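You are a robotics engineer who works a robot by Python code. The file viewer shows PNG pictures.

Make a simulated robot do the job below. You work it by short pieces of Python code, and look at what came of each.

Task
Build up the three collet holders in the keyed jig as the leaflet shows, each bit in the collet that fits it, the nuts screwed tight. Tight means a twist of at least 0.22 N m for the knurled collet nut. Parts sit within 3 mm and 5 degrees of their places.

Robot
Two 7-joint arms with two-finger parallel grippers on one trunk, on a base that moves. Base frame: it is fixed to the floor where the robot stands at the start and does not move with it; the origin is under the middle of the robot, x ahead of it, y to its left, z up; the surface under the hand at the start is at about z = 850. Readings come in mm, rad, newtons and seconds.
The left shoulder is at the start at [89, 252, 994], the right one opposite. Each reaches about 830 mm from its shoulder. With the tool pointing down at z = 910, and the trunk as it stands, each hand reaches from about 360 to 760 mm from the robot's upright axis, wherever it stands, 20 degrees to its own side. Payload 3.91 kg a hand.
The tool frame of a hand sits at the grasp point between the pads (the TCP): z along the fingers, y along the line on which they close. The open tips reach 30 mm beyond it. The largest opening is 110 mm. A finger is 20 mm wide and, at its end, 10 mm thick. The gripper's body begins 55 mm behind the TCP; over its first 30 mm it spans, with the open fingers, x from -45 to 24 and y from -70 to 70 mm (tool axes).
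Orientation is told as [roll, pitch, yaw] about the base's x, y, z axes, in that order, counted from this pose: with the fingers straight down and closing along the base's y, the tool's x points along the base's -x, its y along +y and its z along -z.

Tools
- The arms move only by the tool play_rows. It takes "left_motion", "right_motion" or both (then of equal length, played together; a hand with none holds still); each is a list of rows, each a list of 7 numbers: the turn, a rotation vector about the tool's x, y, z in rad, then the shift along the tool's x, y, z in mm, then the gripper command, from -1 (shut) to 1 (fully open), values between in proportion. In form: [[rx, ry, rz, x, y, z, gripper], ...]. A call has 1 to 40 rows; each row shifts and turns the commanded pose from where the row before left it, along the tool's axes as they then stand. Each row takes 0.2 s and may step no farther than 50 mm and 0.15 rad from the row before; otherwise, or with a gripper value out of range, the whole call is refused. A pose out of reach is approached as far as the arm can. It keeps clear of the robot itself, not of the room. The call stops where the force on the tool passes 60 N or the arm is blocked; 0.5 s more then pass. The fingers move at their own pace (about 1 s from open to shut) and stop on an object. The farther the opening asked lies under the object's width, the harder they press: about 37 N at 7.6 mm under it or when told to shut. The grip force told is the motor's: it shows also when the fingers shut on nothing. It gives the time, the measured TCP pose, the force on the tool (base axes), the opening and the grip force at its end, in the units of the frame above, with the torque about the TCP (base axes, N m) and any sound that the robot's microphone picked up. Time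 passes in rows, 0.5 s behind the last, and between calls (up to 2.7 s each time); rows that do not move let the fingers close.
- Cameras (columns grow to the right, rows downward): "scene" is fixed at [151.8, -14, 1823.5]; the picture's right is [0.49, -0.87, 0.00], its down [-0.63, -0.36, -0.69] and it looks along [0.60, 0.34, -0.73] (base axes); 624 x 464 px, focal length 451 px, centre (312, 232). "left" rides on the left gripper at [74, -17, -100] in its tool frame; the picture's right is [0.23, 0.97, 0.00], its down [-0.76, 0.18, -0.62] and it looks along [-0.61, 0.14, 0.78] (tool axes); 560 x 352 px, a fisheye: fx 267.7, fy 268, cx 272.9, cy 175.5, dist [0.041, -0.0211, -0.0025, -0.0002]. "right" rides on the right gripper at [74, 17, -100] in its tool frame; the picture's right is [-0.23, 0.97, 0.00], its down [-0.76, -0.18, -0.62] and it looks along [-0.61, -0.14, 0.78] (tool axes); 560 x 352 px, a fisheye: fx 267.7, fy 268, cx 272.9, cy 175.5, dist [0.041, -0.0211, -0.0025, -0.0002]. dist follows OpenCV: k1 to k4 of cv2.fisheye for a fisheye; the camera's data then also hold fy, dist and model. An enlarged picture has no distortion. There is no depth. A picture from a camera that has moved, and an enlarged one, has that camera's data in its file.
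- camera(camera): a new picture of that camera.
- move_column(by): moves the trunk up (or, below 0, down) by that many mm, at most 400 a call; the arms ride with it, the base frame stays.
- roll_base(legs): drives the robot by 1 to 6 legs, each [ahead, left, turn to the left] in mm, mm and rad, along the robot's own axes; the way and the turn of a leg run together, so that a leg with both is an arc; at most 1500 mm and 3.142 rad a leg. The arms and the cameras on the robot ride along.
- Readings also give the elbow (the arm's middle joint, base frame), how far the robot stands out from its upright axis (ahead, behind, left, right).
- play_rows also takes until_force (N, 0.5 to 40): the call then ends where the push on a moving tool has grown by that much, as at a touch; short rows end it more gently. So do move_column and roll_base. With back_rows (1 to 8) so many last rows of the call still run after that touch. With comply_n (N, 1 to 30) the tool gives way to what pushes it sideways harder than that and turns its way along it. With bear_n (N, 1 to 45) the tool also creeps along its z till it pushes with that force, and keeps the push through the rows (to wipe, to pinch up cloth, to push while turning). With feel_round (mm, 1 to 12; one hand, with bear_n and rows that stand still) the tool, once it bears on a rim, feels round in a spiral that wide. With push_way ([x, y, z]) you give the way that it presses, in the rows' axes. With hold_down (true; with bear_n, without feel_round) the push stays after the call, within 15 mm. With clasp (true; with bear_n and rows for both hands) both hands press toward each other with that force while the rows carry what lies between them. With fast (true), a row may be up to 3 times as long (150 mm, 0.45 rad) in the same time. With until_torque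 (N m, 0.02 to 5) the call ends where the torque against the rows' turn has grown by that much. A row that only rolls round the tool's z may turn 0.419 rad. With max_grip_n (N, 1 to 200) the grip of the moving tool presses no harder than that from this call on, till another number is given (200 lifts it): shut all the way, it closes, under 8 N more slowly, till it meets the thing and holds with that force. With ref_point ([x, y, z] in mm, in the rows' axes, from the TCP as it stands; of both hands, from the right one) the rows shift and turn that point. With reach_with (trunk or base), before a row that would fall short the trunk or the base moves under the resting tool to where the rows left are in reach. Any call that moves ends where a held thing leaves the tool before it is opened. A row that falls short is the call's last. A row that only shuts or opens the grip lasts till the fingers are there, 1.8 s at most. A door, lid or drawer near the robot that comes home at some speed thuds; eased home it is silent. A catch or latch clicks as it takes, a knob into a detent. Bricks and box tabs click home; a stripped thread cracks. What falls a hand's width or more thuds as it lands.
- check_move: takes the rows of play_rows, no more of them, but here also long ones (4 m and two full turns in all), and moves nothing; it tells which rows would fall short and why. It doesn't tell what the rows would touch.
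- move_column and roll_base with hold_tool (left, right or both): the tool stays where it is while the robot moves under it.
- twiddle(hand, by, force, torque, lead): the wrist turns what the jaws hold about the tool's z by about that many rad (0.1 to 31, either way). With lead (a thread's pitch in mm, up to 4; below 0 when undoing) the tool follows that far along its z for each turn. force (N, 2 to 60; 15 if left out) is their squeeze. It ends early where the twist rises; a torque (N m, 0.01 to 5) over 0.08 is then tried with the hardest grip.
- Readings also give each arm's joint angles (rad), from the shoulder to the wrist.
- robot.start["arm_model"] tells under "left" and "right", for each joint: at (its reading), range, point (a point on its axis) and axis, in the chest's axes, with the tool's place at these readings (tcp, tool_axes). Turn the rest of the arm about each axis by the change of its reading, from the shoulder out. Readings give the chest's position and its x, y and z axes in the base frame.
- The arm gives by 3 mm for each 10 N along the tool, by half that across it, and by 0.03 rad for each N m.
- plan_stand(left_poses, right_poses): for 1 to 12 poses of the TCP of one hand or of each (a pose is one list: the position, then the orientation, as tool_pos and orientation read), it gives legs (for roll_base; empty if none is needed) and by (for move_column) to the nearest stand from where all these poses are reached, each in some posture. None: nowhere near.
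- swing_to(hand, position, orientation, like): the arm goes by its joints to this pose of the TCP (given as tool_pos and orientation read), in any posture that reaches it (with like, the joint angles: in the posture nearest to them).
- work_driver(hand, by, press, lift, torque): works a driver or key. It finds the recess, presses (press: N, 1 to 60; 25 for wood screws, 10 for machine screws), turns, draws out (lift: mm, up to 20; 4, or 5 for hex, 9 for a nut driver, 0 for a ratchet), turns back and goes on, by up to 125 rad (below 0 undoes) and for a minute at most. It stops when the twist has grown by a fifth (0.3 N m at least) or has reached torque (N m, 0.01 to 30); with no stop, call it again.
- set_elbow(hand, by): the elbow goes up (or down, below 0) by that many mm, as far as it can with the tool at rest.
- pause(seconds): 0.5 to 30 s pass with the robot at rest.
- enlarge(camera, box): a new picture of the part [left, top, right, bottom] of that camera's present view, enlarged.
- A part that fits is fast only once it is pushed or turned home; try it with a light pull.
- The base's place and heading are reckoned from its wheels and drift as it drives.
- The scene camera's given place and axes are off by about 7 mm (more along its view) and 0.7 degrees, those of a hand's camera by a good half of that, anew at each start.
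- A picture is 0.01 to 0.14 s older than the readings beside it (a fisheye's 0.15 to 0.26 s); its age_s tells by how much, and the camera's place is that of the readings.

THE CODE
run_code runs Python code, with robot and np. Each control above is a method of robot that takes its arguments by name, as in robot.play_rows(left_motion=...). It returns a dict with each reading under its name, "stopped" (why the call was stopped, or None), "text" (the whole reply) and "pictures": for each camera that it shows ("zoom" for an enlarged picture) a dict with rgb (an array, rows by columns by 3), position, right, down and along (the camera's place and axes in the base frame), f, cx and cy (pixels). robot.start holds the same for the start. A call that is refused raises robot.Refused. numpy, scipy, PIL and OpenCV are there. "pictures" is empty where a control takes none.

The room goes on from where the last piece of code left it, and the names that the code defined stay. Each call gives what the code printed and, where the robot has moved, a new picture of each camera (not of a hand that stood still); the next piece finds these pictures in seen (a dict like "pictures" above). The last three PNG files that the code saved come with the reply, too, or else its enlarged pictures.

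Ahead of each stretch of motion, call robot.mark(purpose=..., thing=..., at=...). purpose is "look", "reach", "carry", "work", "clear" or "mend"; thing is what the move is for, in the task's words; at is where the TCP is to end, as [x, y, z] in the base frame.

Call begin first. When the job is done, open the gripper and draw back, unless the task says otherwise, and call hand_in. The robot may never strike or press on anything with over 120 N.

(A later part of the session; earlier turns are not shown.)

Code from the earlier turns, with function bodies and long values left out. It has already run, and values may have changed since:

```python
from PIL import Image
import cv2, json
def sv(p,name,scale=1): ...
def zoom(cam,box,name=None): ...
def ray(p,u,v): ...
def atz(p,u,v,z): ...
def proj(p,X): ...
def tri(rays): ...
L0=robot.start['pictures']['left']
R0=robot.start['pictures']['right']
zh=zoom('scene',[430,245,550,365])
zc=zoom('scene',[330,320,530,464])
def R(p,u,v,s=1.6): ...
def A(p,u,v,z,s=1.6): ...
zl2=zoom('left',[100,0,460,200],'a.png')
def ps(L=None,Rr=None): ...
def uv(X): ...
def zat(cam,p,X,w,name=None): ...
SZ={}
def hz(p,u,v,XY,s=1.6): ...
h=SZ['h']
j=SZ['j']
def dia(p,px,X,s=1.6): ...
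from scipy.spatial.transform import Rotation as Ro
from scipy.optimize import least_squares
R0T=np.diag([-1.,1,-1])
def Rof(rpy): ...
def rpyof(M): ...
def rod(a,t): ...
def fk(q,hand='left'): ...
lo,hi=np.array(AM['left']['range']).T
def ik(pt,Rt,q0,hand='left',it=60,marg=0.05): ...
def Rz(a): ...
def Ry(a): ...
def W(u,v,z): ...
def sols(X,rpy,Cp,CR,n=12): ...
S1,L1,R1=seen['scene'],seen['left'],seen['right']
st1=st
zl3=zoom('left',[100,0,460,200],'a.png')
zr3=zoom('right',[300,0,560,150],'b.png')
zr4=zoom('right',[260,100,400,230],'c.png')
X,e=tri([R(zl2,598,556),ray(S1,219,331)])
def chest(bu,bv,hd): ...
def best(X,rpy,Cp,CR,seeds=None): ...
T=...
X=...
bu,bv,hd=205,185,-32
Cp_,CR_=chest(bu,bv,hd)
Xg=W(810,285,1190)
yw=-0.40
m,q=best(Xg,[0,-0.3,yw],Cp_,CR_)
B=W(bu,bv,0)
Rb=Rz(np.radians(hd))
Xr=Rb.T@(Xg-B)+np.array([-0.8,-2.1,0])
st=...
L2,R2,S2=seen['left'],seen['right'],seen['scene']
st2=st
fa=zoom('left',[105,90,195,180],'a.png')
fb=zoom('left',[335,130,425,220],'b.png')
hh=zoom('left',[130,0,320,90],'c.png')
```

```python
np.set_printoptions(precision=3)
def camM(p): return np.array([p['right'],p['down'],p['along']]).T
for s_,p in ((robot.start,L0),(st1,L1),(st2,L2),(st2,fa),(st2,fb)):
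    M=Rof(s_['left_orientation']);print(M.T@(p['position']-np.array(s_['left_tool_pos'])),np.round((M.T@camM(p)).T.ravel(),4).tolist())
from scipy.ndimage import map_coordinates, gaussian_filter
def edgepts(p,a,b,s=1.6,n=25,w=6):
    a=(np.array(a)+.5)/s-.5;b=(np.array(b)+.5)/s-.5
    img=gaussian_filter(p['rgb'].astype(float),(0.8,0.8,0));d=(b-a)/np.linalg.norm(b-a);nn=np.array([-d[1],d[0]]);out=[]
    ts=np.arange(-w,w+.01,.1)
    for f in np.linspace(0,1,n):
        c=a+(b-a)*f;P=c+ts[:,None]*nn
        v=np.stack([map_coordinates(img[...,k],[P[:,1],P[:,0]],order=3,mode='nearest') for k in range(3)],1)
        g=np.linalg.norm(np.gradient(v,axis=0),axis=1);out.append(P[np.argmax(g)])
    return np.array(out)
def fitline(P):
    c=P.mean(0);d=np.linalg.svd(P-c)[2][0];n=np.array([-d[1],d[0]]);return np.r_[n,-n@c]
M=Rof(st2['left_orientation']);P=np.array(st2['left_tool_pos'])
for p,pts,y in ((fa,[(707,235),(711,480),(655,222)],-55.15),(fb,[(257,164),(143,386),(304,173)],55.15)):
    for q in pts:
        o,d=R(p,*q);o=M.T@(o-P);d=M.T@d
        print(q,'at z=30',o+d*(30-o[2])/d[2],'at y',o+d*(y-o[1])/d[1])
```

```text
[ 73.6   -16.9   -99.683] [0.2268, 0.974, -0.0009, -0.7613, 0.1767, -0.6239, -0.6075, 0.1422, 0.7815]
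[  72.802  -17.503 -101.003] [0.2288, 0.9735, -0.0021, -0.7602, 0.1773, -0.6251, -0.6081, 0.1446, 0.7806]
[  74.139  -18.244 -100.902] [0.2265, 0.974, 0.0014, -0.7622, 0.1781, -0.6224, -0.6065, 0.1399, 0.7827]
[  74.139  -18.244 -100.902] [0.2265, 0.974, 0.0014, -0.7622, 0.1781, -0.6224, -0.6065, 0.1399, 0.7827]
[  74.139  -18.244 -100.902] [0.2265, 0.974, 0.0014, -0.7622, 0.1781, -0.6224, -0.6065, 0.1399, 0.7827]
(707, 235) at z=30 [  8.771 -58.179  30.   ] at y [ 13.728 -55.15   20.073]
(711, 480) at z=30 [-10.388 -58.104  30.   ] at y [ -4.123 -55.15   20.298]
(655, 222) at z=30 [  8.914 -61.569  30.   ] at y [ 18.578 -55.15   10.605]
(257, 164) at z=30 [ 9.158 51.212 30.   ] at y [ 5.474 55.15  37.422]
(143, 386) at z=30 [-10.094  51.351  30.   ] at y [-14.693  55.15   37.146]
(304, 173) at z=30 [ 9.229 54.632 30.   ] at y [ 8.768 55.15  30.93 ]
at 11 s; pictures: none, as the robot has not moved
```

```python
print(np.round(camM(R0).T,4).tolist(),np.round(camM(L0).T,4).tolist(),np.round(camM(L1).T,4).tolist(),L0['position'],L1['position'])
def onb(M):
    u,s,v=np.linalg.svd(M);return u@v
NR=onb(R0T@camM(L0)); NT=np.array([74,-17.2,-100.])
CAL={'left':np.array([0,0,0,0,0,0.]),'right':np.zeros(6),'scene':np.zeros(6)}
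def toolof(p):
    M=onb(camM(p))@NR.T; return np.array(p['position'])-M@NT,M
def cor(p,cam='left',c=None):
    c=CAL[cam] if c is None else c
    q=dict(p);C=onb(camM(p))
    if cam=='left': q['position']=np.array(p['position'])+C@NR.T@c[3:]
    else: q['position']=np.array(p['position'])+c[3:]
    C=C@Ro.from_rotvec(c[:3]).as_matrix();q['right'],q['down'],q['along']=C.T
    return q
FE=[(fa,edgepts(fa,(707,255),(710,460)),-1,'tip'),(fa,edgepts(fa,(662,226),(692,232),w=3,n=8),-1,'top'),
    (fb,edgepts(fb,(248,180),(152,368)),1,'tip'),(fb,edgepts(fb,(272,168),(298,173),w=3,n=8),1,'top'),(fb,edgepts(fb,(152,410),(335,880)),1,'back')]
e=np.vstack([edgepts(fa,a,b,n=4,w=4) for a,b in [((704,490),(693,508)),((668,546),(655,566)),((628,607),(612,632)),((582,679),(564,708)),((530,760),(512,789)),((478,843),(452,884))]]);FE.append((fa,e,-1,'back'))
def fres(c,hw,hg):
    out=[]
    for p,E,sg,k in FE:
        P,M=toolof(p);q=cor(p,'left',c)
        a,b={'tip':([hw,sg*hg,30],[-hw,sg*hg,30]),'top':([hw,sg*hg,30],[hw,sg*(hg+3),30]),'back':([-hw,sg*hg,30],[-hw,sg*hg,0])}[k]
        l=fitline(proj(q,np.array([P+M@a,P+M@b])));l*=np.sign(l[0]+l[1]*0.37)
        out.append((E@l[:2]+l[2])/np.sqrt(len(E))*2)
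    return np.concatenate(out)
f=least_squares(lambda x:np.r_[fres(x[:6],x[6],55.15)/0.5,x[:3]/0.005,x[3:6]/3],[0,0,0,0,0,0,10.],x_scale=[.001]*3+[1]*4)
print(f.x[:3]*57.3,f.x[3:],np.abs(f.fun).max());CAL['left']=f.x[:6].copy()
def ortho(p,X,half,res=0.1,ex=(1,0,0),ey=(0,1,0)):
    g=np.arange(-half,half+res/2,res);a,b=np.meshgrid(g,-g)
    Q=proj(p,np.array(X)+a.reshape(-1,1)*np.array(ex)+b.reshape(-1,1)*np.array(ey)).astype(np.float32)
    return cv2.remap(p['rgb'],Q[:,0].reshape(a.shape),Q[:,1].reshape(a.shape),cv2.INTER_CUBIC)
def circ(p,X,r,srch=4,dr=1.2,pol=0,ex=(1,0,0),ey=(0,1,0),arc=None,res=0.1):
    ex=np.array(ex,float);ey=np.array(ey,float)
    half=np.ceil(r+srch+dr+3);im=ortho(p,X,half,res,ex,ey);n0=half/res
    an=np.linspace(0,2*np.pi,120,endpoint=False) if arc is None else np.linspace(*arc,120);cs,sn=np.cos(an),np.sin(an)
    def mk(sig):
        f_=im.astype(np.float32)
        if pol: f_=f_.mean(2,keepdims=True)
        gx=gaussian_filter(f_,(sig,sig,0),order=(0,1,0));gy=-gaussian_filter(f_,(sig,sig,0),order=(1,0,0));return gx,gy
    def val(G,x,y,cs,sn):
        x=(n0+x/res).astype(np.float32);y=(n0-y/res).astype(np.float32)
        a=cv2.remap(G[0],x,y,cv2.INTER_LINEAR).reshape(*x.shape,-1);b=cv2.remap(G[1],x,y,cv2.INTER_LINEAR).reshape(*x.shape,-1)
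        g=a*cs[...,None]+b*sn[...,None]
        return np.maximum(pol*g[...,0],0) if pol else np.linalg.norm(g,axis=-1)
    G=mk(2.5);g=np.arange(-srch,srch+.01,.2);dx,dy=[a.reshape(-1,1) for a in np.meshgrid(g,g)];bs=(-1,)
    for rr in np.arange(r-dr,r+dr+.01,.2):
        s=np.sqrt(val(G,dx+rr*cs,dy+rr*sn,cs,sn)).mean(1);k=s.argmax()
        if s[k]>bs[0]: bs=(s[k],dx[k,0],dy[k,0],rr)
    x=np.array(bs[1:]);G=mk(1.2)
    for it in range(2):
        t=x[2]+np.arange(-.5,.501,.02)[:,None];v=val(G,x[0]+t*cs,x[1]+t*sn,cs,sn);k=v.argmax(0);w=v.max(0);rr=t[k,0]
        px,py=x[0]+rr*cs,x[1]+rr*sn;w=np.minimum(w/(np.median(w)+1e-9),1)
        f=least_squares(lambda x:w*(np.hypot(px-x[0],py-x[1])-x[2]),x,loss='cauchy',f_scale=.07);x=f.x
    vis=im.copy()
    for a in an[::3]: cv2.circle(vis,(int(round(n0+(x[0]+x[2]*np.cos(a))/res)),int(round(n0-(x[1]+x[2]*np.sin(a))/res))),1,(255,0,255),-1)
    return dict(X=np.array(X)+x[0]*ex+x[1]*ey,r=x[2],mad=np.median(np.abs(f.fun)),vis=vis)
def sheet(ims,name,sz=330,nc=3):
    ims=[cv2.resize(i['vis'] if isinstance(i,dict) and 'vis' in i else (i['rgb'] if isinstance(i,dict) else i),(sz,sz),interpolation=cv2.INTER_AREA) for i in ims]
    nc=min(nc,len(ims))
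    while len(ims)%nc: ims.append(np.zeros((sz,sz,3),np.uint8))
    Image.fromarray(np.vstack([np.hstack(ims[i:i+nc]) for i in range(0,len(ims),nc)])).save(name)
def zon(cam,X,w,name=None):
    p=robot.camera(camera=cam)['pictures'][cam];c=proj(cor(p,cam),X)[0];H_,W_=p['rgb'].shape[:2]
    hx=w/2;hy=w/2*(464/624 if cam=='scene' else 1)
    c=np.clip(c,[8,8],[W_-8,H_-8]);hx=min(hx,c[0],W_-c[0]);hy=min(hy,c[1],H_-c[1])
    return zoom(cam,[int(round(c[0]-hx)),int(round(c[1]-hy)),int(round(c[0]+hx)),int(round(c[1]+hy))],name)
OBS=[]
def addobs(name,p,cam,c,rn=None,sig=1.):
    q=cor(p,cam);d=c['X']-q['position'];OBS.append(dict(name=name,cam=cam,p={k:v for k,v in p.items() if k!='rgb'},d=camM(q).T@d/np.linalg.norm(d),a=(c['r']/np.linalg.norm(d) if rn else None),rn=rn,sig=sig))
vs=[];HZ={}
for n,px in dict(h1=(708,585),h2=(445,509),h3=(153,422)).items():
    X=A(cor(hh),*px,984);p=zon('left',X-[0,0,15],62);HZ[n]=p;c=circ(cor(p),X,12.7,pol=1);vs.append(c);addobs(n,p,'left',c,'hin');print(n,c['X'],uv(c['X']),c['r'],c['mad'])
print('rack',[uv(A(cor(hh),*q,927.2)) for q in [(73,161),(860,420),(792,603)]],[uv(A(zh,*q,927.2)) for q in [(688,613),(211,192)]])
zrh=zon('right',W(885,230,970),90)
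sheet(vs+list(HZ.values()),'a.png');sv(zrh,'b.png',1.6)
```

```text
[[0.2276, 0.9737, 0.0025], [0.761, -0.1794, 0.6235], [0.6076, -0.14, -0.7819]] [[-0.2268, 0.974, -0.0001], [0.7613, 0.1773, 0.6237], [0.6075, 0.1414, -0.7816]] [[-0.2288, 0.9735, -0.0004], [0.7614, 0.1792, 0.623], [0.6065, 0.1423, -0.7822]] [ 353.3  240.4 1293.6] [ 355.   240.1 1503.6]
[ 0.322 -0.217  0.104] [ 0.937  2.807 -2.442  9.57 ] 1.1235347518927967
h1 [923.308  -2.502 984.   ] [879.089 282.324 984.   ] 13.163310222058776 0.013792531906807043
h2 [888.789 -73.978 984.   ] [868.292 203.688 984.   ] 13.150909901907495 0.017635978578585565
h3 [ 854.291 -145.435  984.   ] [857.509 125.075 984.   ] 13.136175128205524 0.01921322741313105
rack [array([818.852,  95.01 , 927.2  ]), array([849.508, 322.888, 927.2  ]), array([913.338, 314.702, 927.2  ])] [array([831.131,  92.673, 927.2  ]), array([862.303, 322.186, 927.2  ])]
at 11 s; pictures: a.png, b.png
```

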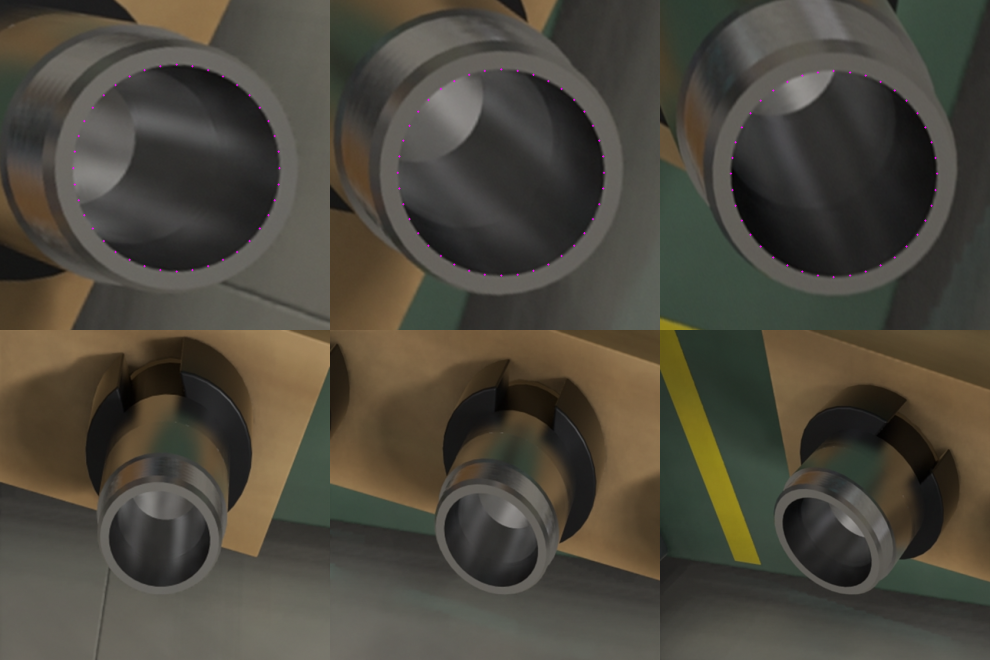

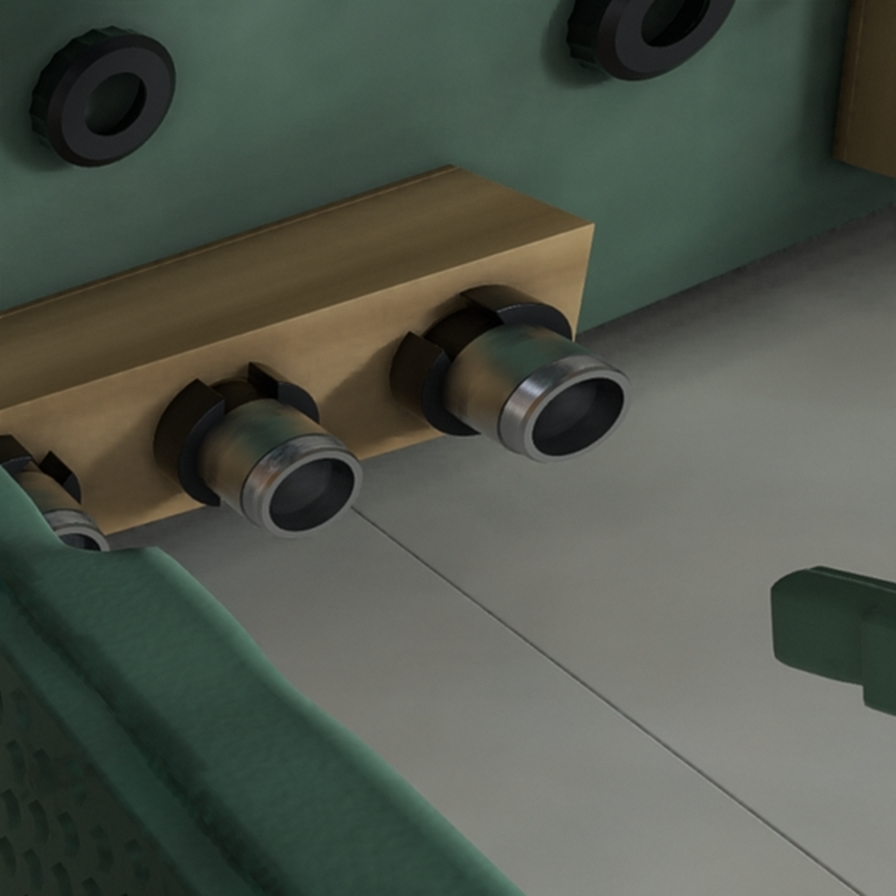

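```python
def bright(im,g=0.55): return (255*(im/255.)**g).astype(np.uint8)
HX={o['name']:None for o in OBS}
HX=dict(h1=np.array([923.3,-2.5,984]),h2=np.array([888.8,-74.0,984]),h3=np.array([854.3,-145.4,984]))
ims=[bright(ortho(cor(HZ[n]),[*HX[n][:2],z],30)) for z in (946.5,927.5) for n in HX]
sheet(ims,'a.png',sz=400)
for n,px in dict(h1=(579,417),h2=(314,494)).items():
    c=circ(cor(zrh,'right'),A(zrh,*px,984),13,pol=1);addobs(n,zrh,'right',c,'hin');print(n,c['X'],c['r'])
from scipy.spatial.transform import Slerp
from scipy.ndimage import gaussian_filter1d
def gcmd(gap): return float(np.clip(gap/55.-1,-1,1))
G=[1.0]
def cur():
    p=robot.camera(camera='left')['pictures']['left'];return toolof(p)
def plan(wps,vmax=45,wmax=0.13,acc=14,vend=4,blend=25,start=None):
    """wps: (pos, R or None, grip or None)"""
    P0,M0=start or cur();Ps=[P0];Ms=[M0];Gs=[G[0]]
    for p,M,g in wps: Ps.append(np.array(p,float));Ms.append(Ms[-1] if M is None else M);Gs.append(Gs[-1] if g is None else g)
    k=vmax/wmax
    L=[max(np.linalg.norm(Ps[i+1]-Ps[i]),k*Ro.from_matrix(Ms[i].T@Ms[i+1]).magnitude(),1e-3) for i in range(len(wps))]
    S=np.r_[0,np.cumsum(L)];n=int(max(S[-1],20));s=np.linspace(0,S[-1],n+1)
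    E=np.unwrap(np.array([rpyof(M) for M in Ms]),axis=0);D=np.c_[np.array(Ps),E,Gs]
    D=np.array([np.interp(s,S,D[:,i]) for i in range(7)]).T
    if len(wps)>1 and blend>0:
        m=min(int(blend/(s[1]-s[0])),n);ext=np.vstack([2*D[0]-D[m:0:-1],D,2*D[-1]-D[-2:-m-2:-1]])
        ker=np.hanning(2*m+3)[1:-1];ker/=ker.sum();D=np.array([np.convolve(ext[:,i],ker,'valid') for i in range(7)]).T
    N=1
    while True:
        i=np.arange(N);v=np.minimum(np.minimum(acc*(i+0.7),vend+acc*0.7*(N-1-i)),vmax)
        if v.sum()>=S[-1]: break
        N+=1
    t=np.cumsum(v)*S[-1]/v.sum();T_=np.array([np.interp(t,s,D[:,i]) for i in range(7)]).T
    rows=[];p,M=P0,M0
    for r in T_:
        M2=Rof(r[3:6]);rows.append([*map(float,Ro.from_matrix(M.T@M2).as_rotvec()),*map(float,M.T@(r[:3]-p)),float(np.clip(r[6],-1,1))]);p,M=r[:3],M2
    return rows,T_
def show(r):
    global st
    st=r;print('stop:',r['stopped'],'| pos',r['left_tool_pos'],r['left_orientation'],'F',r['left_wrist_force'],'T',r['left_torque'],'gap',r['left_finger_gap'],r['left_finger_force'],'\n  q',r['left_joint angles'],'elb',r['left_elbow'],'chest',r['chest position'])
    ex=[l for l in r['text'].split('\n') if not l.startswith(('time','left_','right_','trunk','robot x','stands','chest'))]
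    if ex: print('  ',ex)
    P,M=cur();print('   cam-pose',P,np.round(rpyof(M),4).tolist())
    return r
def go(wps,kw={},**k):
    rows,T_=plan(wps,**k);r=robot.play_rows(left_motion=rows,**kw);G[0]=rows[-1][6];return show(r)
def chk(wps,**k):
    rows,T_=plan(wps,**k);print(len(rows),robot.check_move(left_motion=rows)['text'])
Mh=Rof([0,-0.3,-0.35])
chk([(HX['h1']+[0,0,55],Mh,gcmd(60)),(HX['h1']+[0,0,0],Mh,gcmd(60))])
```

```text
h1 [920.24    0.573 984.   ] 12.918048166058735
h2 [886.6   -70.094 984.   ] 12.935633822840193
9 every row is in reach
at 11 s; pictures: scene, a.png
```

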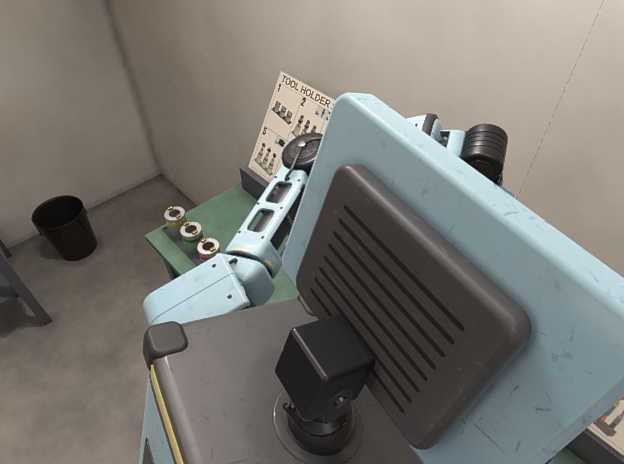

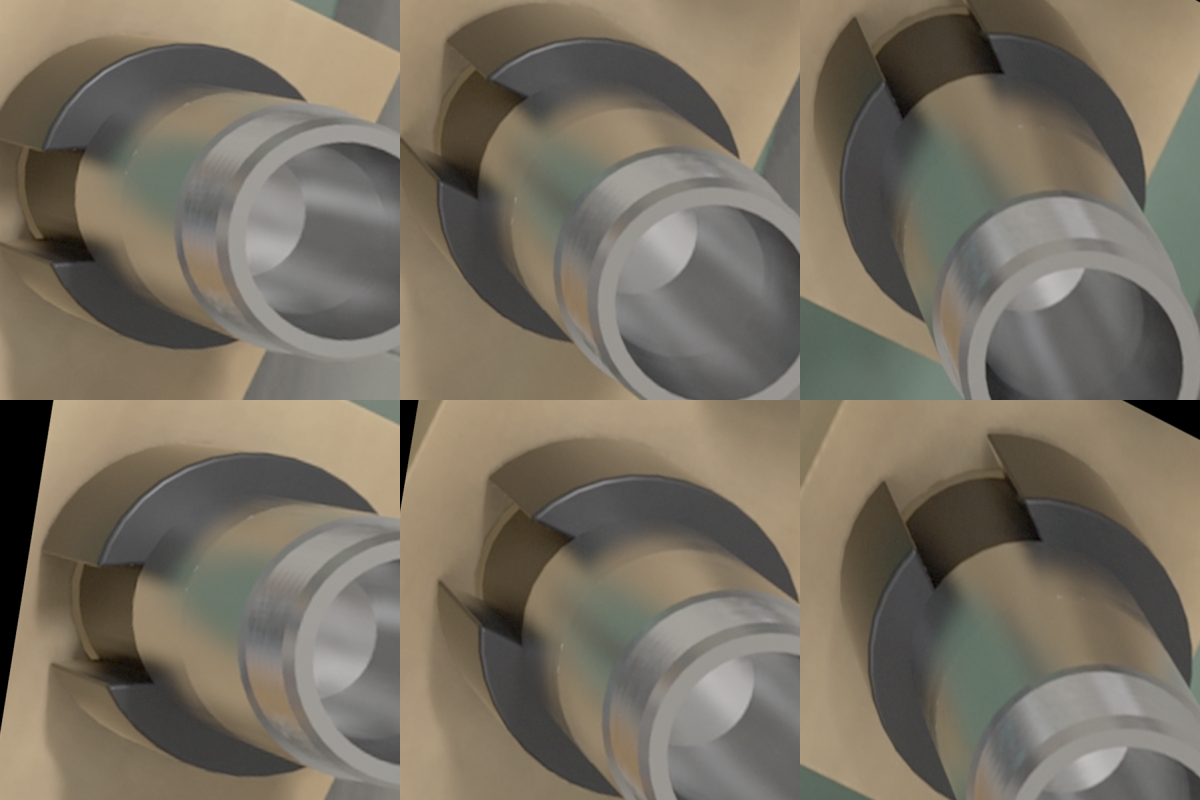

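```python
SL=dict(h1=3.7,h2=-27.3,h3=-65.3)
Xg=np.array([*HX['h1'][:2],964])-18*Mh[:,2]
robot.mark(purpose='reach',thing='collet holder',at=Xg.tolist())
go([(Xg+[0,0,58],Mh,gcmd(62))]);print(Xg+[0,0,58])
vs=[]
for n,w in (('h1',90),('h2',80),('h3',60)):
    p=zon('left',HX[n],w);HZ[n+'b']=p;c=circ(cor(p),HX[n],13.1,pol=1,srch=6);vs.append(c);addobs(n,p,'left',c,'hin');print(n,c['X'],c['r'],c['mad'])
sheet(vs+[HZ[n+'b'] for n in HX],'a.png')
```

```text
stop: None | pos [921.6, -0.4, 1037.8] [0.002, -0.296, -0.356] F [-0.6, -1.1, 0.2] T [0.0, -0.02, 0.01] gap 62.7 0.1 
  q [1.878, 0.66, -1.513, 1.398, 1.311, -1.445, 0.953] elb [757.2, 303.6, 1204.6] chest [273.0, 100.3, 1214.8]
   ["left joints allow a turn about the tool's z of: [3.84, -2.094]"]
   cam-pose [ 921.935   -0.255 1038.044] [0.0024, -0.2957, -0.3558]
[ 918.303   -0.676 1039.196]
h1 [925.003  -2.466 984.   ] 13.170549294905543 0.014829524988532409
h2 [890.45  -73.969 984.   ] 13.160760108613994 0.01776556468720909
h3 [ 855.874 -145.407  984.   ] 13.11377051741661 0.01743383572918958
at 14 s; pictures: scene, left, a.png
```

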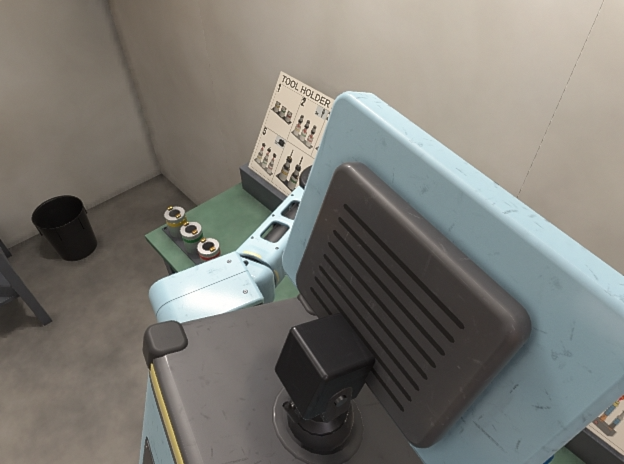

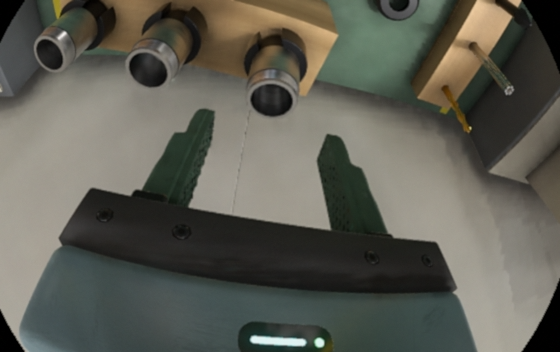

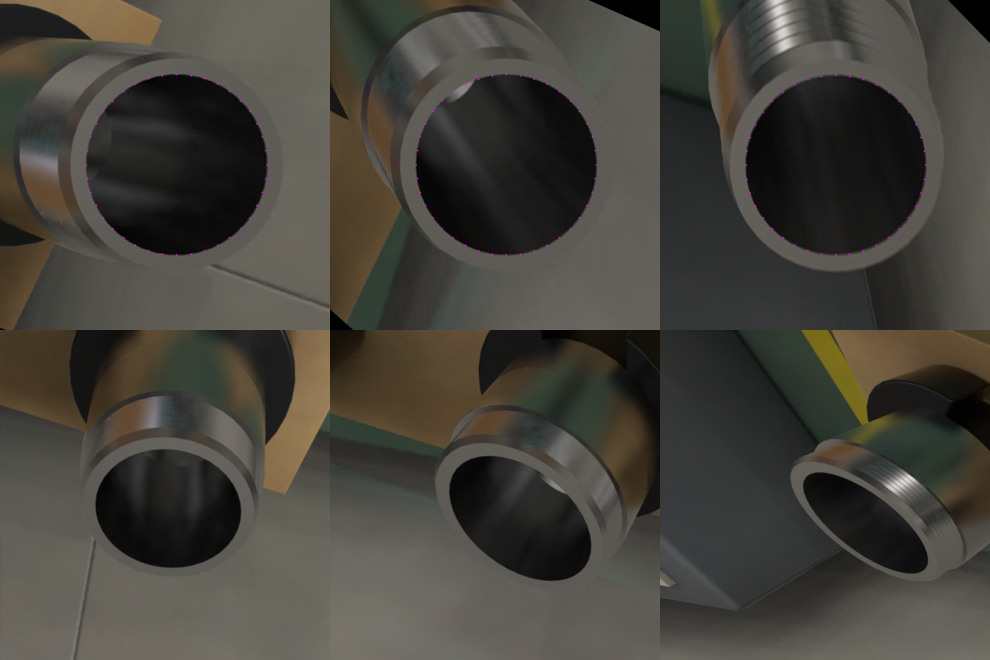

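```python
for i in range(3):
    r=robot.camera(camera='left');P,M=toolof(r['pictures']['left']);print(P,rpyof(M),r.get('left_tool_pos'),r.get('left_orientation'),r.get('time'))
print(r['text'])
fa2=zoom('left',[150,95,230,175]);fb2=zoom('left',[295,120,375,200])
bz=zoom('left',[400,0,540,140],'b.png');nz=zoom('left',[368,0,428,30])
zr5=zon('right',W(870,280,1040),110,'c.png')
sheet([fa2,fb2],'a.png',sz=560)
```

```text
[ 921.935   -0.255 1038.044] [ 0.002 -0.296 -0.356] None None None
[ 921.935   -0.255 1038.044] [ 0.002 -0.296 -0.356] None None None
[ 921.935   -0.255 1038.044] [ 0.002 -0.296 -0.356] None None None
taken
at 14 s; pictures: b.png, c.png, a.png
```

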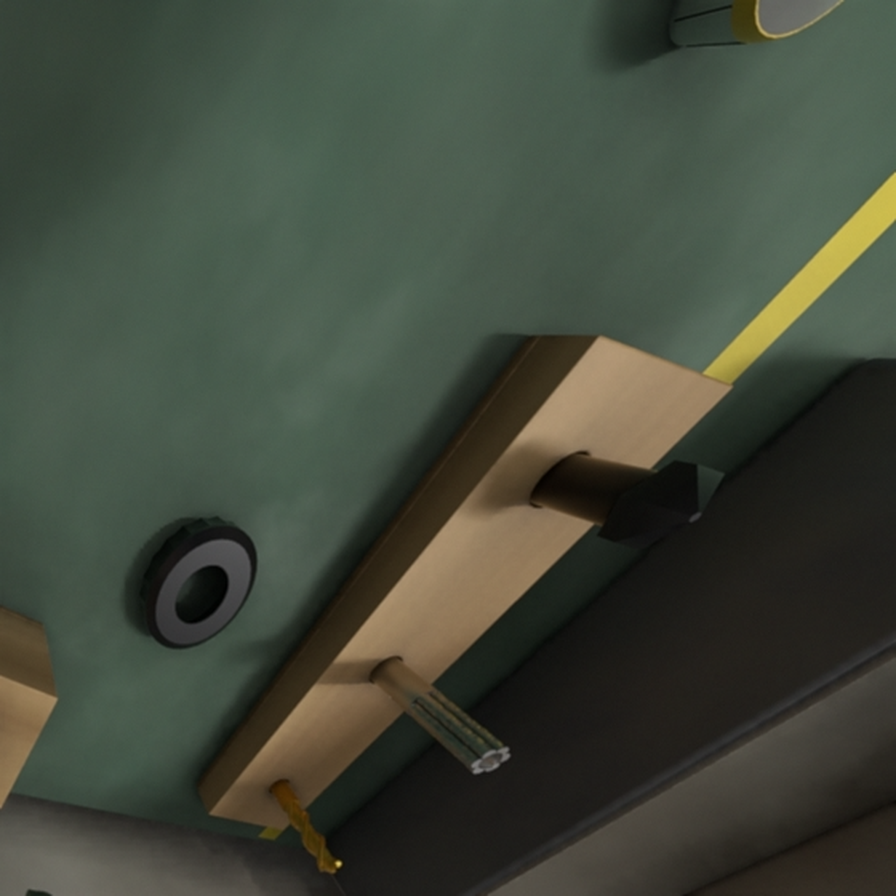

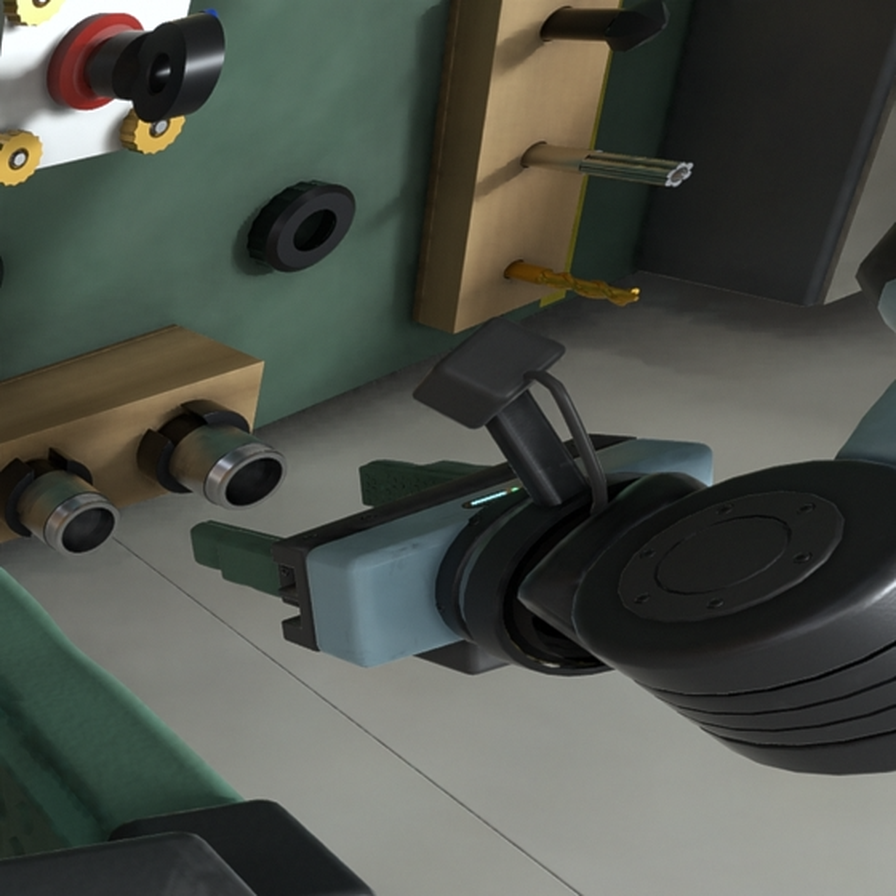

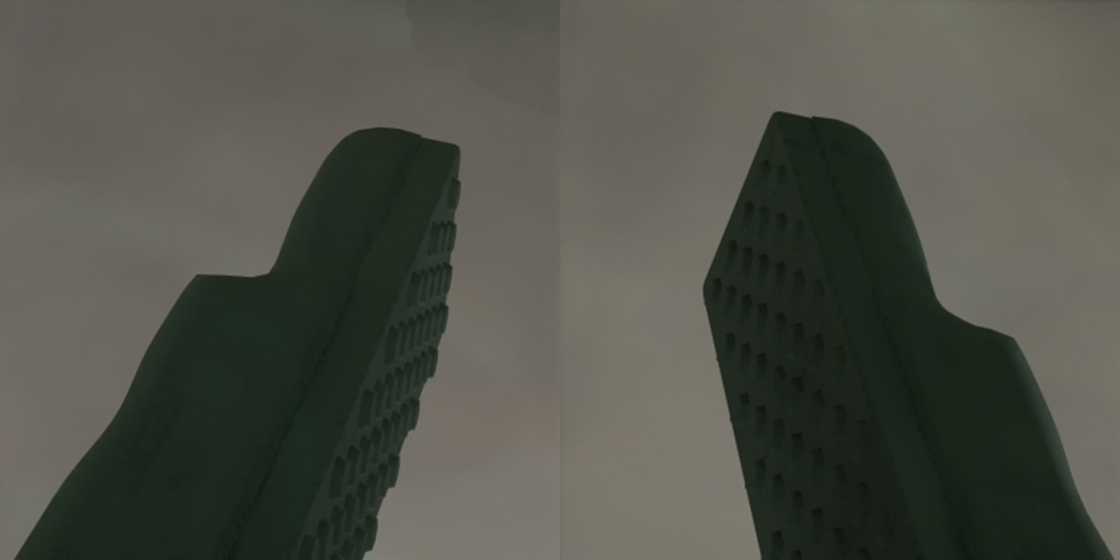

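```python
FE=[(*e,110.3) for e in FE]
E=lambda p,a,b,**k: edgepts(p,a,b,s=1,**k)
FE+=[(fa2,E(fa2,(460,153),(460,174),w=3,n=8),-1,'tip',62.7),(fa2,E(fa2,(427,139),(452,143),w=3,n=8),-1,'top',62.7),(fb2,E(fb2,(770,122),(708,275)),1,'tip',62.7),(fb2,E(fb2,(784,112),(808,117),w=3,n=8),1,'top',62.7),(fb2,np.vstack([E(fb2,(706,302),(715,348),n=8),E(fb2,(721,370),(729,410),n=8),E(fb2,(747,495),(759,550),n=8)]),1,'back',62.7)]
def fres(c,hw,so,dg=0):
    out=[]
    for p,E_,sg,k,gap in FE:
        P,M=toolof(p);q=cor(p,'left',c);hg=gap/2+so+(dg if gap<100 else 0)
        a,b={'tip':([hw,sg*hg,30],[-hw,sg*hg,30]),'top':([hw,sg*hg,30],[hw,sg*(hg+3),30]),'back':([-hw,sg*hg,30],[-hw,sg*hg,0])}[k]
        l=fitline(proj(q,np.array([P+M@a,P+M@b])));l*=np.sign(l[0]+l[1]*0.37)
        out.append((E_@l[:2]+l[2])/np.sqrt(len(E_))*2)
    return np.concatenate(out)
f=least_squares(lambda x:np.r_[fres(x[:6],x[6],x[7],x[8])/0.5,x[:3]/0.005,x[3:6]/3,(x[7]-.3)/.4,x[8]/.1],[0,0,0,0,0,0,10.,0,0],x_scale=[.001]*3+[1]*6)
print(f.x[:3]*57.3,f.x[3:],np.abs(f.fun).max());CAL['left']=f.x[:6].copy()
def oray(o,c=None):
    q=cor(o['p'],o['cam'],c);return q['position'],camM(q)@o['d']
for o in OBS:
    a,d=oray(o);t=(984-a[2])/d[2];print(o['name'],o['cam'],a+t*d,t*o['a'])
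for n,a,b in (('rm',(490,761),(680,174)),('cs',(697,517),(665,10)),('dr',(336,866),(637,294)),('nutB',(203,594),(316,230))):
    X,e=tri([R(cor(bz),*a),R(zr5,*b)]);print(n,X,uv(X),e)
```

```text
[-57.255 -36.318   4.221] [-96.754  -2.095 130.183 -17.178 -74.581  18.837] 199.8445064124922
h1 left [-2218.371  3044.284   984.   ] -173.25246870879397
h2 left [ 10602.715 -15578.627    984.   ] 724.0371861998772
h3 left [ 1929.758 -2981.622   984.   ] 117.05337305129632
h1 right [920.24    0.573 984.   ] 12.91804816605871
h2 right [886.6   -70.094 984.   ] 12.935633822840169
h1 left [815.794  89.144 984.   ] -13.890855281680249
h2 left [728.223 518.418 984.   ] -44.204317689515975
h3 left [ 963.668 -633.957  984.   ] 37.090963033026654
rm [ 810.262   25.505 1057.663] [ 762.915  274.109 1057.663] [np.float64(79.21384793542754), np.float64(79.21384793542752)]
cs [ 700.897   -7.452 1117.715] [ 669.041  209.035 1117.715] [np.float64(73.04545869399803), np.float64(73.04545869399783)]
dr [ 868.04    32.528 1039.434] [ 815.712  298.606 1039.434] [np.float64(70.49434701163845), np.float64(70.49434701163827)]
nutB [ 768.9     26.047 1056.408] [ 723.402  261.87  1056.408] [np.float64(1.798297450917569), np.float64(1.7982974509176908)]
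at 14 s; pictures: none, as the robot has not moved
```

```python
E2=lambda p,a,b,**k: edgepts(p,(a[0]-560,a[1]),(b[0]-560,b[1]),s=1,**k)
FE=FE[:8]+[(fb2,E2(fb2,(770,122),(708,275)),1,'tip',62.7),(fb2,E2(fb2,(784,112),(808,117),w=3,n=8),1,'top',62.7),(fb2,np.vstack([E2(fb2,(706,302),(715,348),n=8),E2(fb2,(721,370),(729,410),n=8),E2(fb2,(747,495),(759,550),n=8)]),1,'back',62.7)]
f=least_squares(lambda x:np.r_[fres(x[:6],x[6],x[7],x[8])/0.5,x[:3]/0.005,x[3:6]/3,(x[7]-.3)/.4,x[8]/.1],[0,0,0,0,0,0,10.,0,0],x_scale=[.001]*3+[1]*6)
print(f.x[:3]*57.3,f.x[3:],np.abs(f.fun).max());CAL['left']=f.x[:6].copy()
for o in OBS:
    a,d=oray(o);t=(984-a[2])/d[2];print(o['name'],o['cam'],a+t*d,t*o['a'])
for n,a,b in (('rm',(490,761),(680,174)),('cs',(697,517),(665,10)),('dr',(336,866),(637,294)),('nutB',(203,594),(316,230))):
    X,e=tri([R(cor(bz),*a),R(zr5,*b)]);print(n,X,uv(X),e)
```

```text
[ 0.326 -0.208  0.111] [ 2.068  2.564 -4.483  9.716  0.846  0.115] 1.494361904344819
h1 left [922.583  -2.26  984.   ] 13.237553162610897
h2 left [887.868 -74.135 984.   ] 13.224497864815623
h3 left [ 853.177 -145.985  984.   ] 13.20909644594556
h1 right [920.24    0.573 984.   ] 12.91804816605871
h2 right [886.6   -70.094 984.   ] 12.935633822840169
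h1 left [924.622  -2.379 984.   ] 13.33380986515763
h2 left [889.638 -74.761 984.   ] 13.322658521726915
h3 left [ 854.638 -147.064  984.   ] 13.27385607853247
rm [937.613 199.524 948.119] [830.402 478.917 948.119] [np.float64(0.8968495448162366), np.float64(0.8968495448160908)]
cs [881.411 227.374 916.186] [768.35  488.08  916.186] [np.float64(2.0844150664612298), np.float64(2.084415066461393)]
dr [995.225 182.582 940.095] [890.43  480.566 940.095] [np.float64(0.8706345503359331), np.float64(0.8706345503358649)]
nutB [900.937 112.174 865.884] [822.447 384.515 865.884] [np.float64(0.3235227258956777), np.float64(0.32352272589564074)]
at 14 s; pictures: none, as the robot has not moved
```

```python
HX=dict(h1=np.array([923.3,-2.3,985.6]),h2=np.array([888.7,-73.9,985.6]),h3=np.array([854.2,-145.4,985.6]))
Xg=np.array([*HX['h1'][:2],966])-18*Mh[:,2];print(Xg)
go([(Xg,Mh,None)])
def still(n=1,g=None,**kw):
    if g is not None: G[0]=g
    return show(robot.play_rows(left_motion=[[0,0,0,0,0,0,G[0]]]*n,**kw))
def meas(X,r,w,pol=1,srch=4,dr=1.0,name=None,rn=None,arc=None,cam='left',p=None):
    p=p or zon(cam,X,w);q=cor(p,cam);c=circ(q,X,r,pol=pol,srch=srch,dr=dr,arc=arc)
    if name: addobs(name,p,cam,c,rn)
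    c['Xr']=q['position']+(c['X']-q['position'])*r/c['r'];c['p']=p
    if cam=='left':
        P,M=toolof(p);c['t']=M.T@(c['Xr']-P)
    print(name,'X',c['X'],'r %.3f mad %.3f'%(c['r'],c['mad']),'byR',c['Xr'],'tool',c.get('t'));return c
c=meas(HX['h1'],13.15,130,name='h1',rn='hin')
sheet([c,c['p']],'a.png',sz=450)
```

```text
[918.303  -0.476 983.196]
stop: None | pos [917.5, -0.1, 980.7] [-0.005, -0.305, -0.345] F [-0.3, 0.2, 0.7] T [0.0, 0.02, 0.01] gap 62.7 0.0 
  q [1.806, 0.667, -1.564, 1.419, 1.257, -1.34, 1.005] elb [756.4, 307.6, 1184.4] chest [273.9, 100.1, 1212.8]
   ["left joints allow a turn about the tool's z of: [4.014, -2.094]"]
   cam-pose [917.452  -0.541 982.081] [-0.0055, -0.3023, -0.3454]
h1 X [922.218  -3.115 985.6  ] r 13.117 mad 0.015 byR [922.491  -3.177 985.412] tool [-6.371 -0.783 -1.499]
at 15 s; pictures: scene, left, a.png
```

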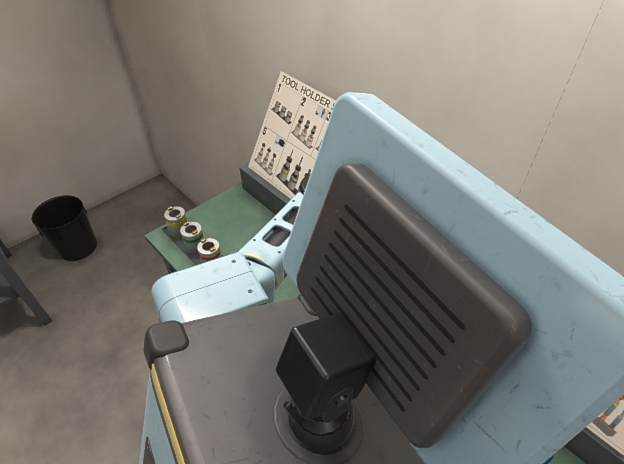

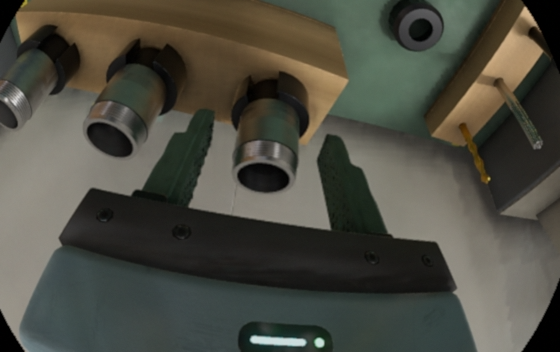

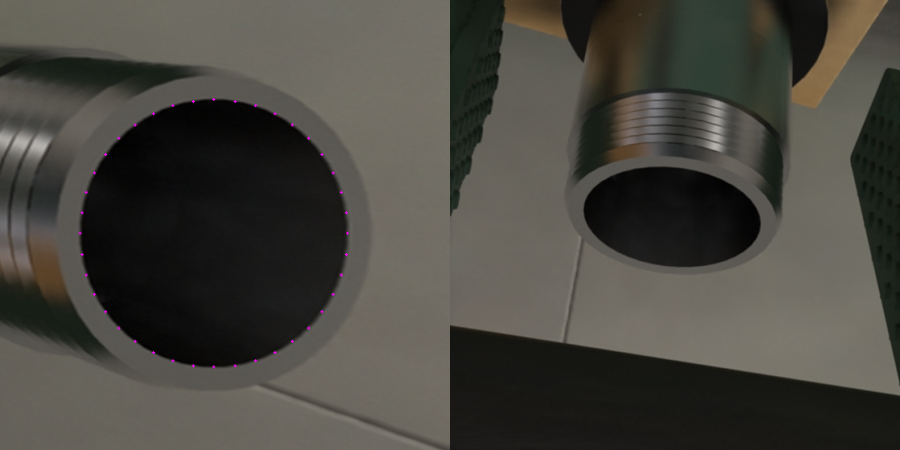

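```python
LOG=[]
def cur():
    p=robot.camera(camera='left')['pictures']['left'];P,M=toolof(p)
    return (P+np.array(st['left_tool_pos']))/2,onb(M+Rof(st['left_orientation']))
def chain(P,M,rows):
    for r in rows: P=P+M@np.array(r[3:6]);M=M@Ro.from_rotvec(r[:3]).as_matrix()
    return P,M
CMD=[*cur()]
def play(rows,**kw):
    r=robot.play_rows(left_motion=rows,**kw);G[0]=rows[-1][6];show(r)
    CMD[:]=chain(*CMD,rows);P,M=cur();print('   meas-chain',P-CMD[0],np.round(Ro.from_matrix(M@CMD[1].T).as_rotvec(),4).tolist());LOG.append((rows,kw,P,M))
    return r
def go(wps,kw={},**k):
    rows,T_=plan(wps,**k);r=play(rows,**kw);print('   meas-target',cur()[0]-T_[-1][:3]);return r
def still(n=1,g=None,**kw):
    return play([[0,0,0,0,0,0,G[0] if g is None else g]]*n,**kw)
nzB=meas(np.array([901,112,868.]),10,60,name='nutB',rn='nin',dr=1.5)
still(1,-1.)
c=meas(HX['h1'],13.15,130);P,M=cur()
yaw_pick=rpyof(M)[2];KEY=72.3
yj=yaw_pick+np.radians(KEY-SL['h1']);Mj=Rz(yj-yaw_pick)@M;print(yj)
JX=dict(Y=W(470,964,938),G=W(470,880,938),R=W(470,796,938))
wps=[(P+[0,0,115],M,None),(W(800,380,1165),Rz(.15)@M,None),(W(490,900,1165),Mj,None),(JX['Y']+[0,0,160],Mj,None)]
chk(wps,blend=35)
sheet([c,c['p'],nzB],'a.png')
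```

```text
nutB X [899.245 108.982 868.   ] r 10.312 mad 0.019 byR [896.696 106.328 873.793] tool [85.429 94.004 86.273]
stop: None | pos [917.6, -0.1, 980.8] [-0.003, -0.305, -0.345] F [-0.7, -0.7, -0.6] T [0.05, -0.04, 0.01] gap 33.7 36.8 
  q [1.806, 0.665, -1.564, 1.419, 1.255, -1.342, 1.005] elb [756.4, 307.6, 1184.4] chest [273.9, 100.0, 1212.8]
   ["left joints allow a turn about the tool's z of: [4.014, -2.094]"]
   cam-pose [917.545  -0.383 981.457] [-0.0037, -0.3038, -0.3453]
   meas-chain [ 0.069 -0.062  0.066] [0.0013, -0.0006, 0.0004]
None X [926.598  -3.414 985.6  ] r 13.520 mad 0.016 byR [923.545  -2.742 987.616] tool [-7.75   0.082 -3.346]
0.8520175131925647
26 every row is in reach
at 16 s; pictures: scene, left, a.png
```

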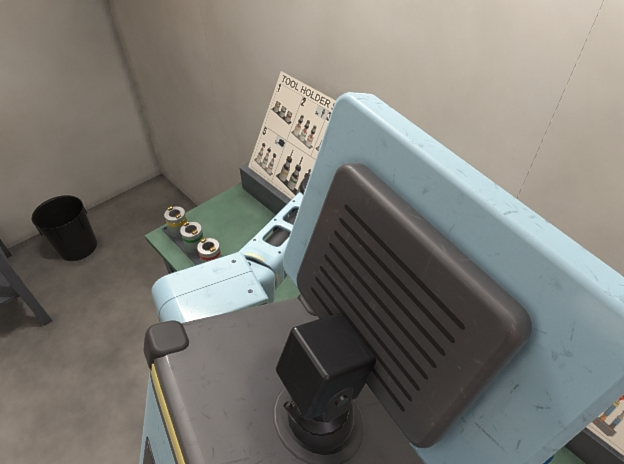

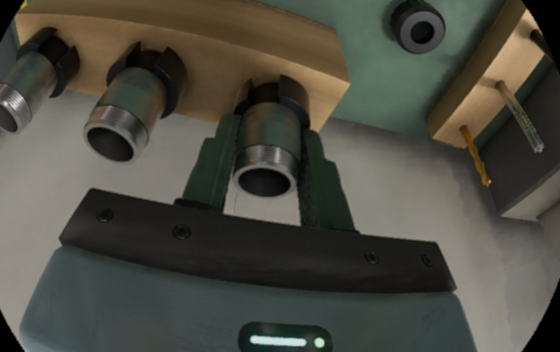

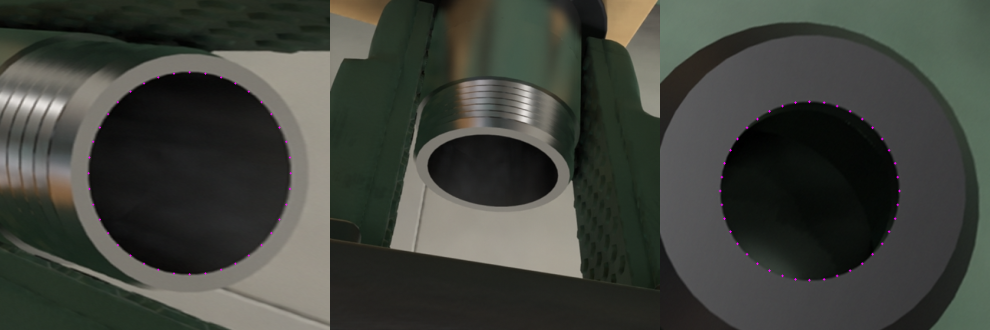

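```python
SZ['j2']=zoom('scene',[150,195,240,275])
robot.mark(purpose='carry',thing='collet holder',at=(JX['Y']+[0,0,52]).tolist())
go(wps,blend=35)
za=zoom('left',[190,0,350,110],'a.png');zb2=zoom('left',[190,50,350,210],'b.png');zs=zoom('scene',[130,160,250,270],'c.png')
```

```text
stop: None | pos [740.1, 773.2, 1098.6] [-0.009, -0.304, 0.856] F [-0.1, 0.3, -7.0] T [0.01, 0.04, 0.0] gap 33.7 36.7 
  q [1.841, 2.258, -1.347, 1.48, 1.412, -1.504, 0.634] elb [413.2, 636.8, 1223.8] chest [274.3, 100.6, 1212.8]
   ["left joints allow a turn about the tool's z of: [3.491, -2.443]"]
   cam-pose [ 740.412  772.648 1099.049] [-0.0092, -0.3046, 0.8571]
   meas-chain [-4.22   0.269  2.035] [-0.0015, -0.0051, 0.0038]
   meas-target [-3.938  0.548  1.049]
at 22 s; pictures: scene, left, a.png, b.png, c.png
```

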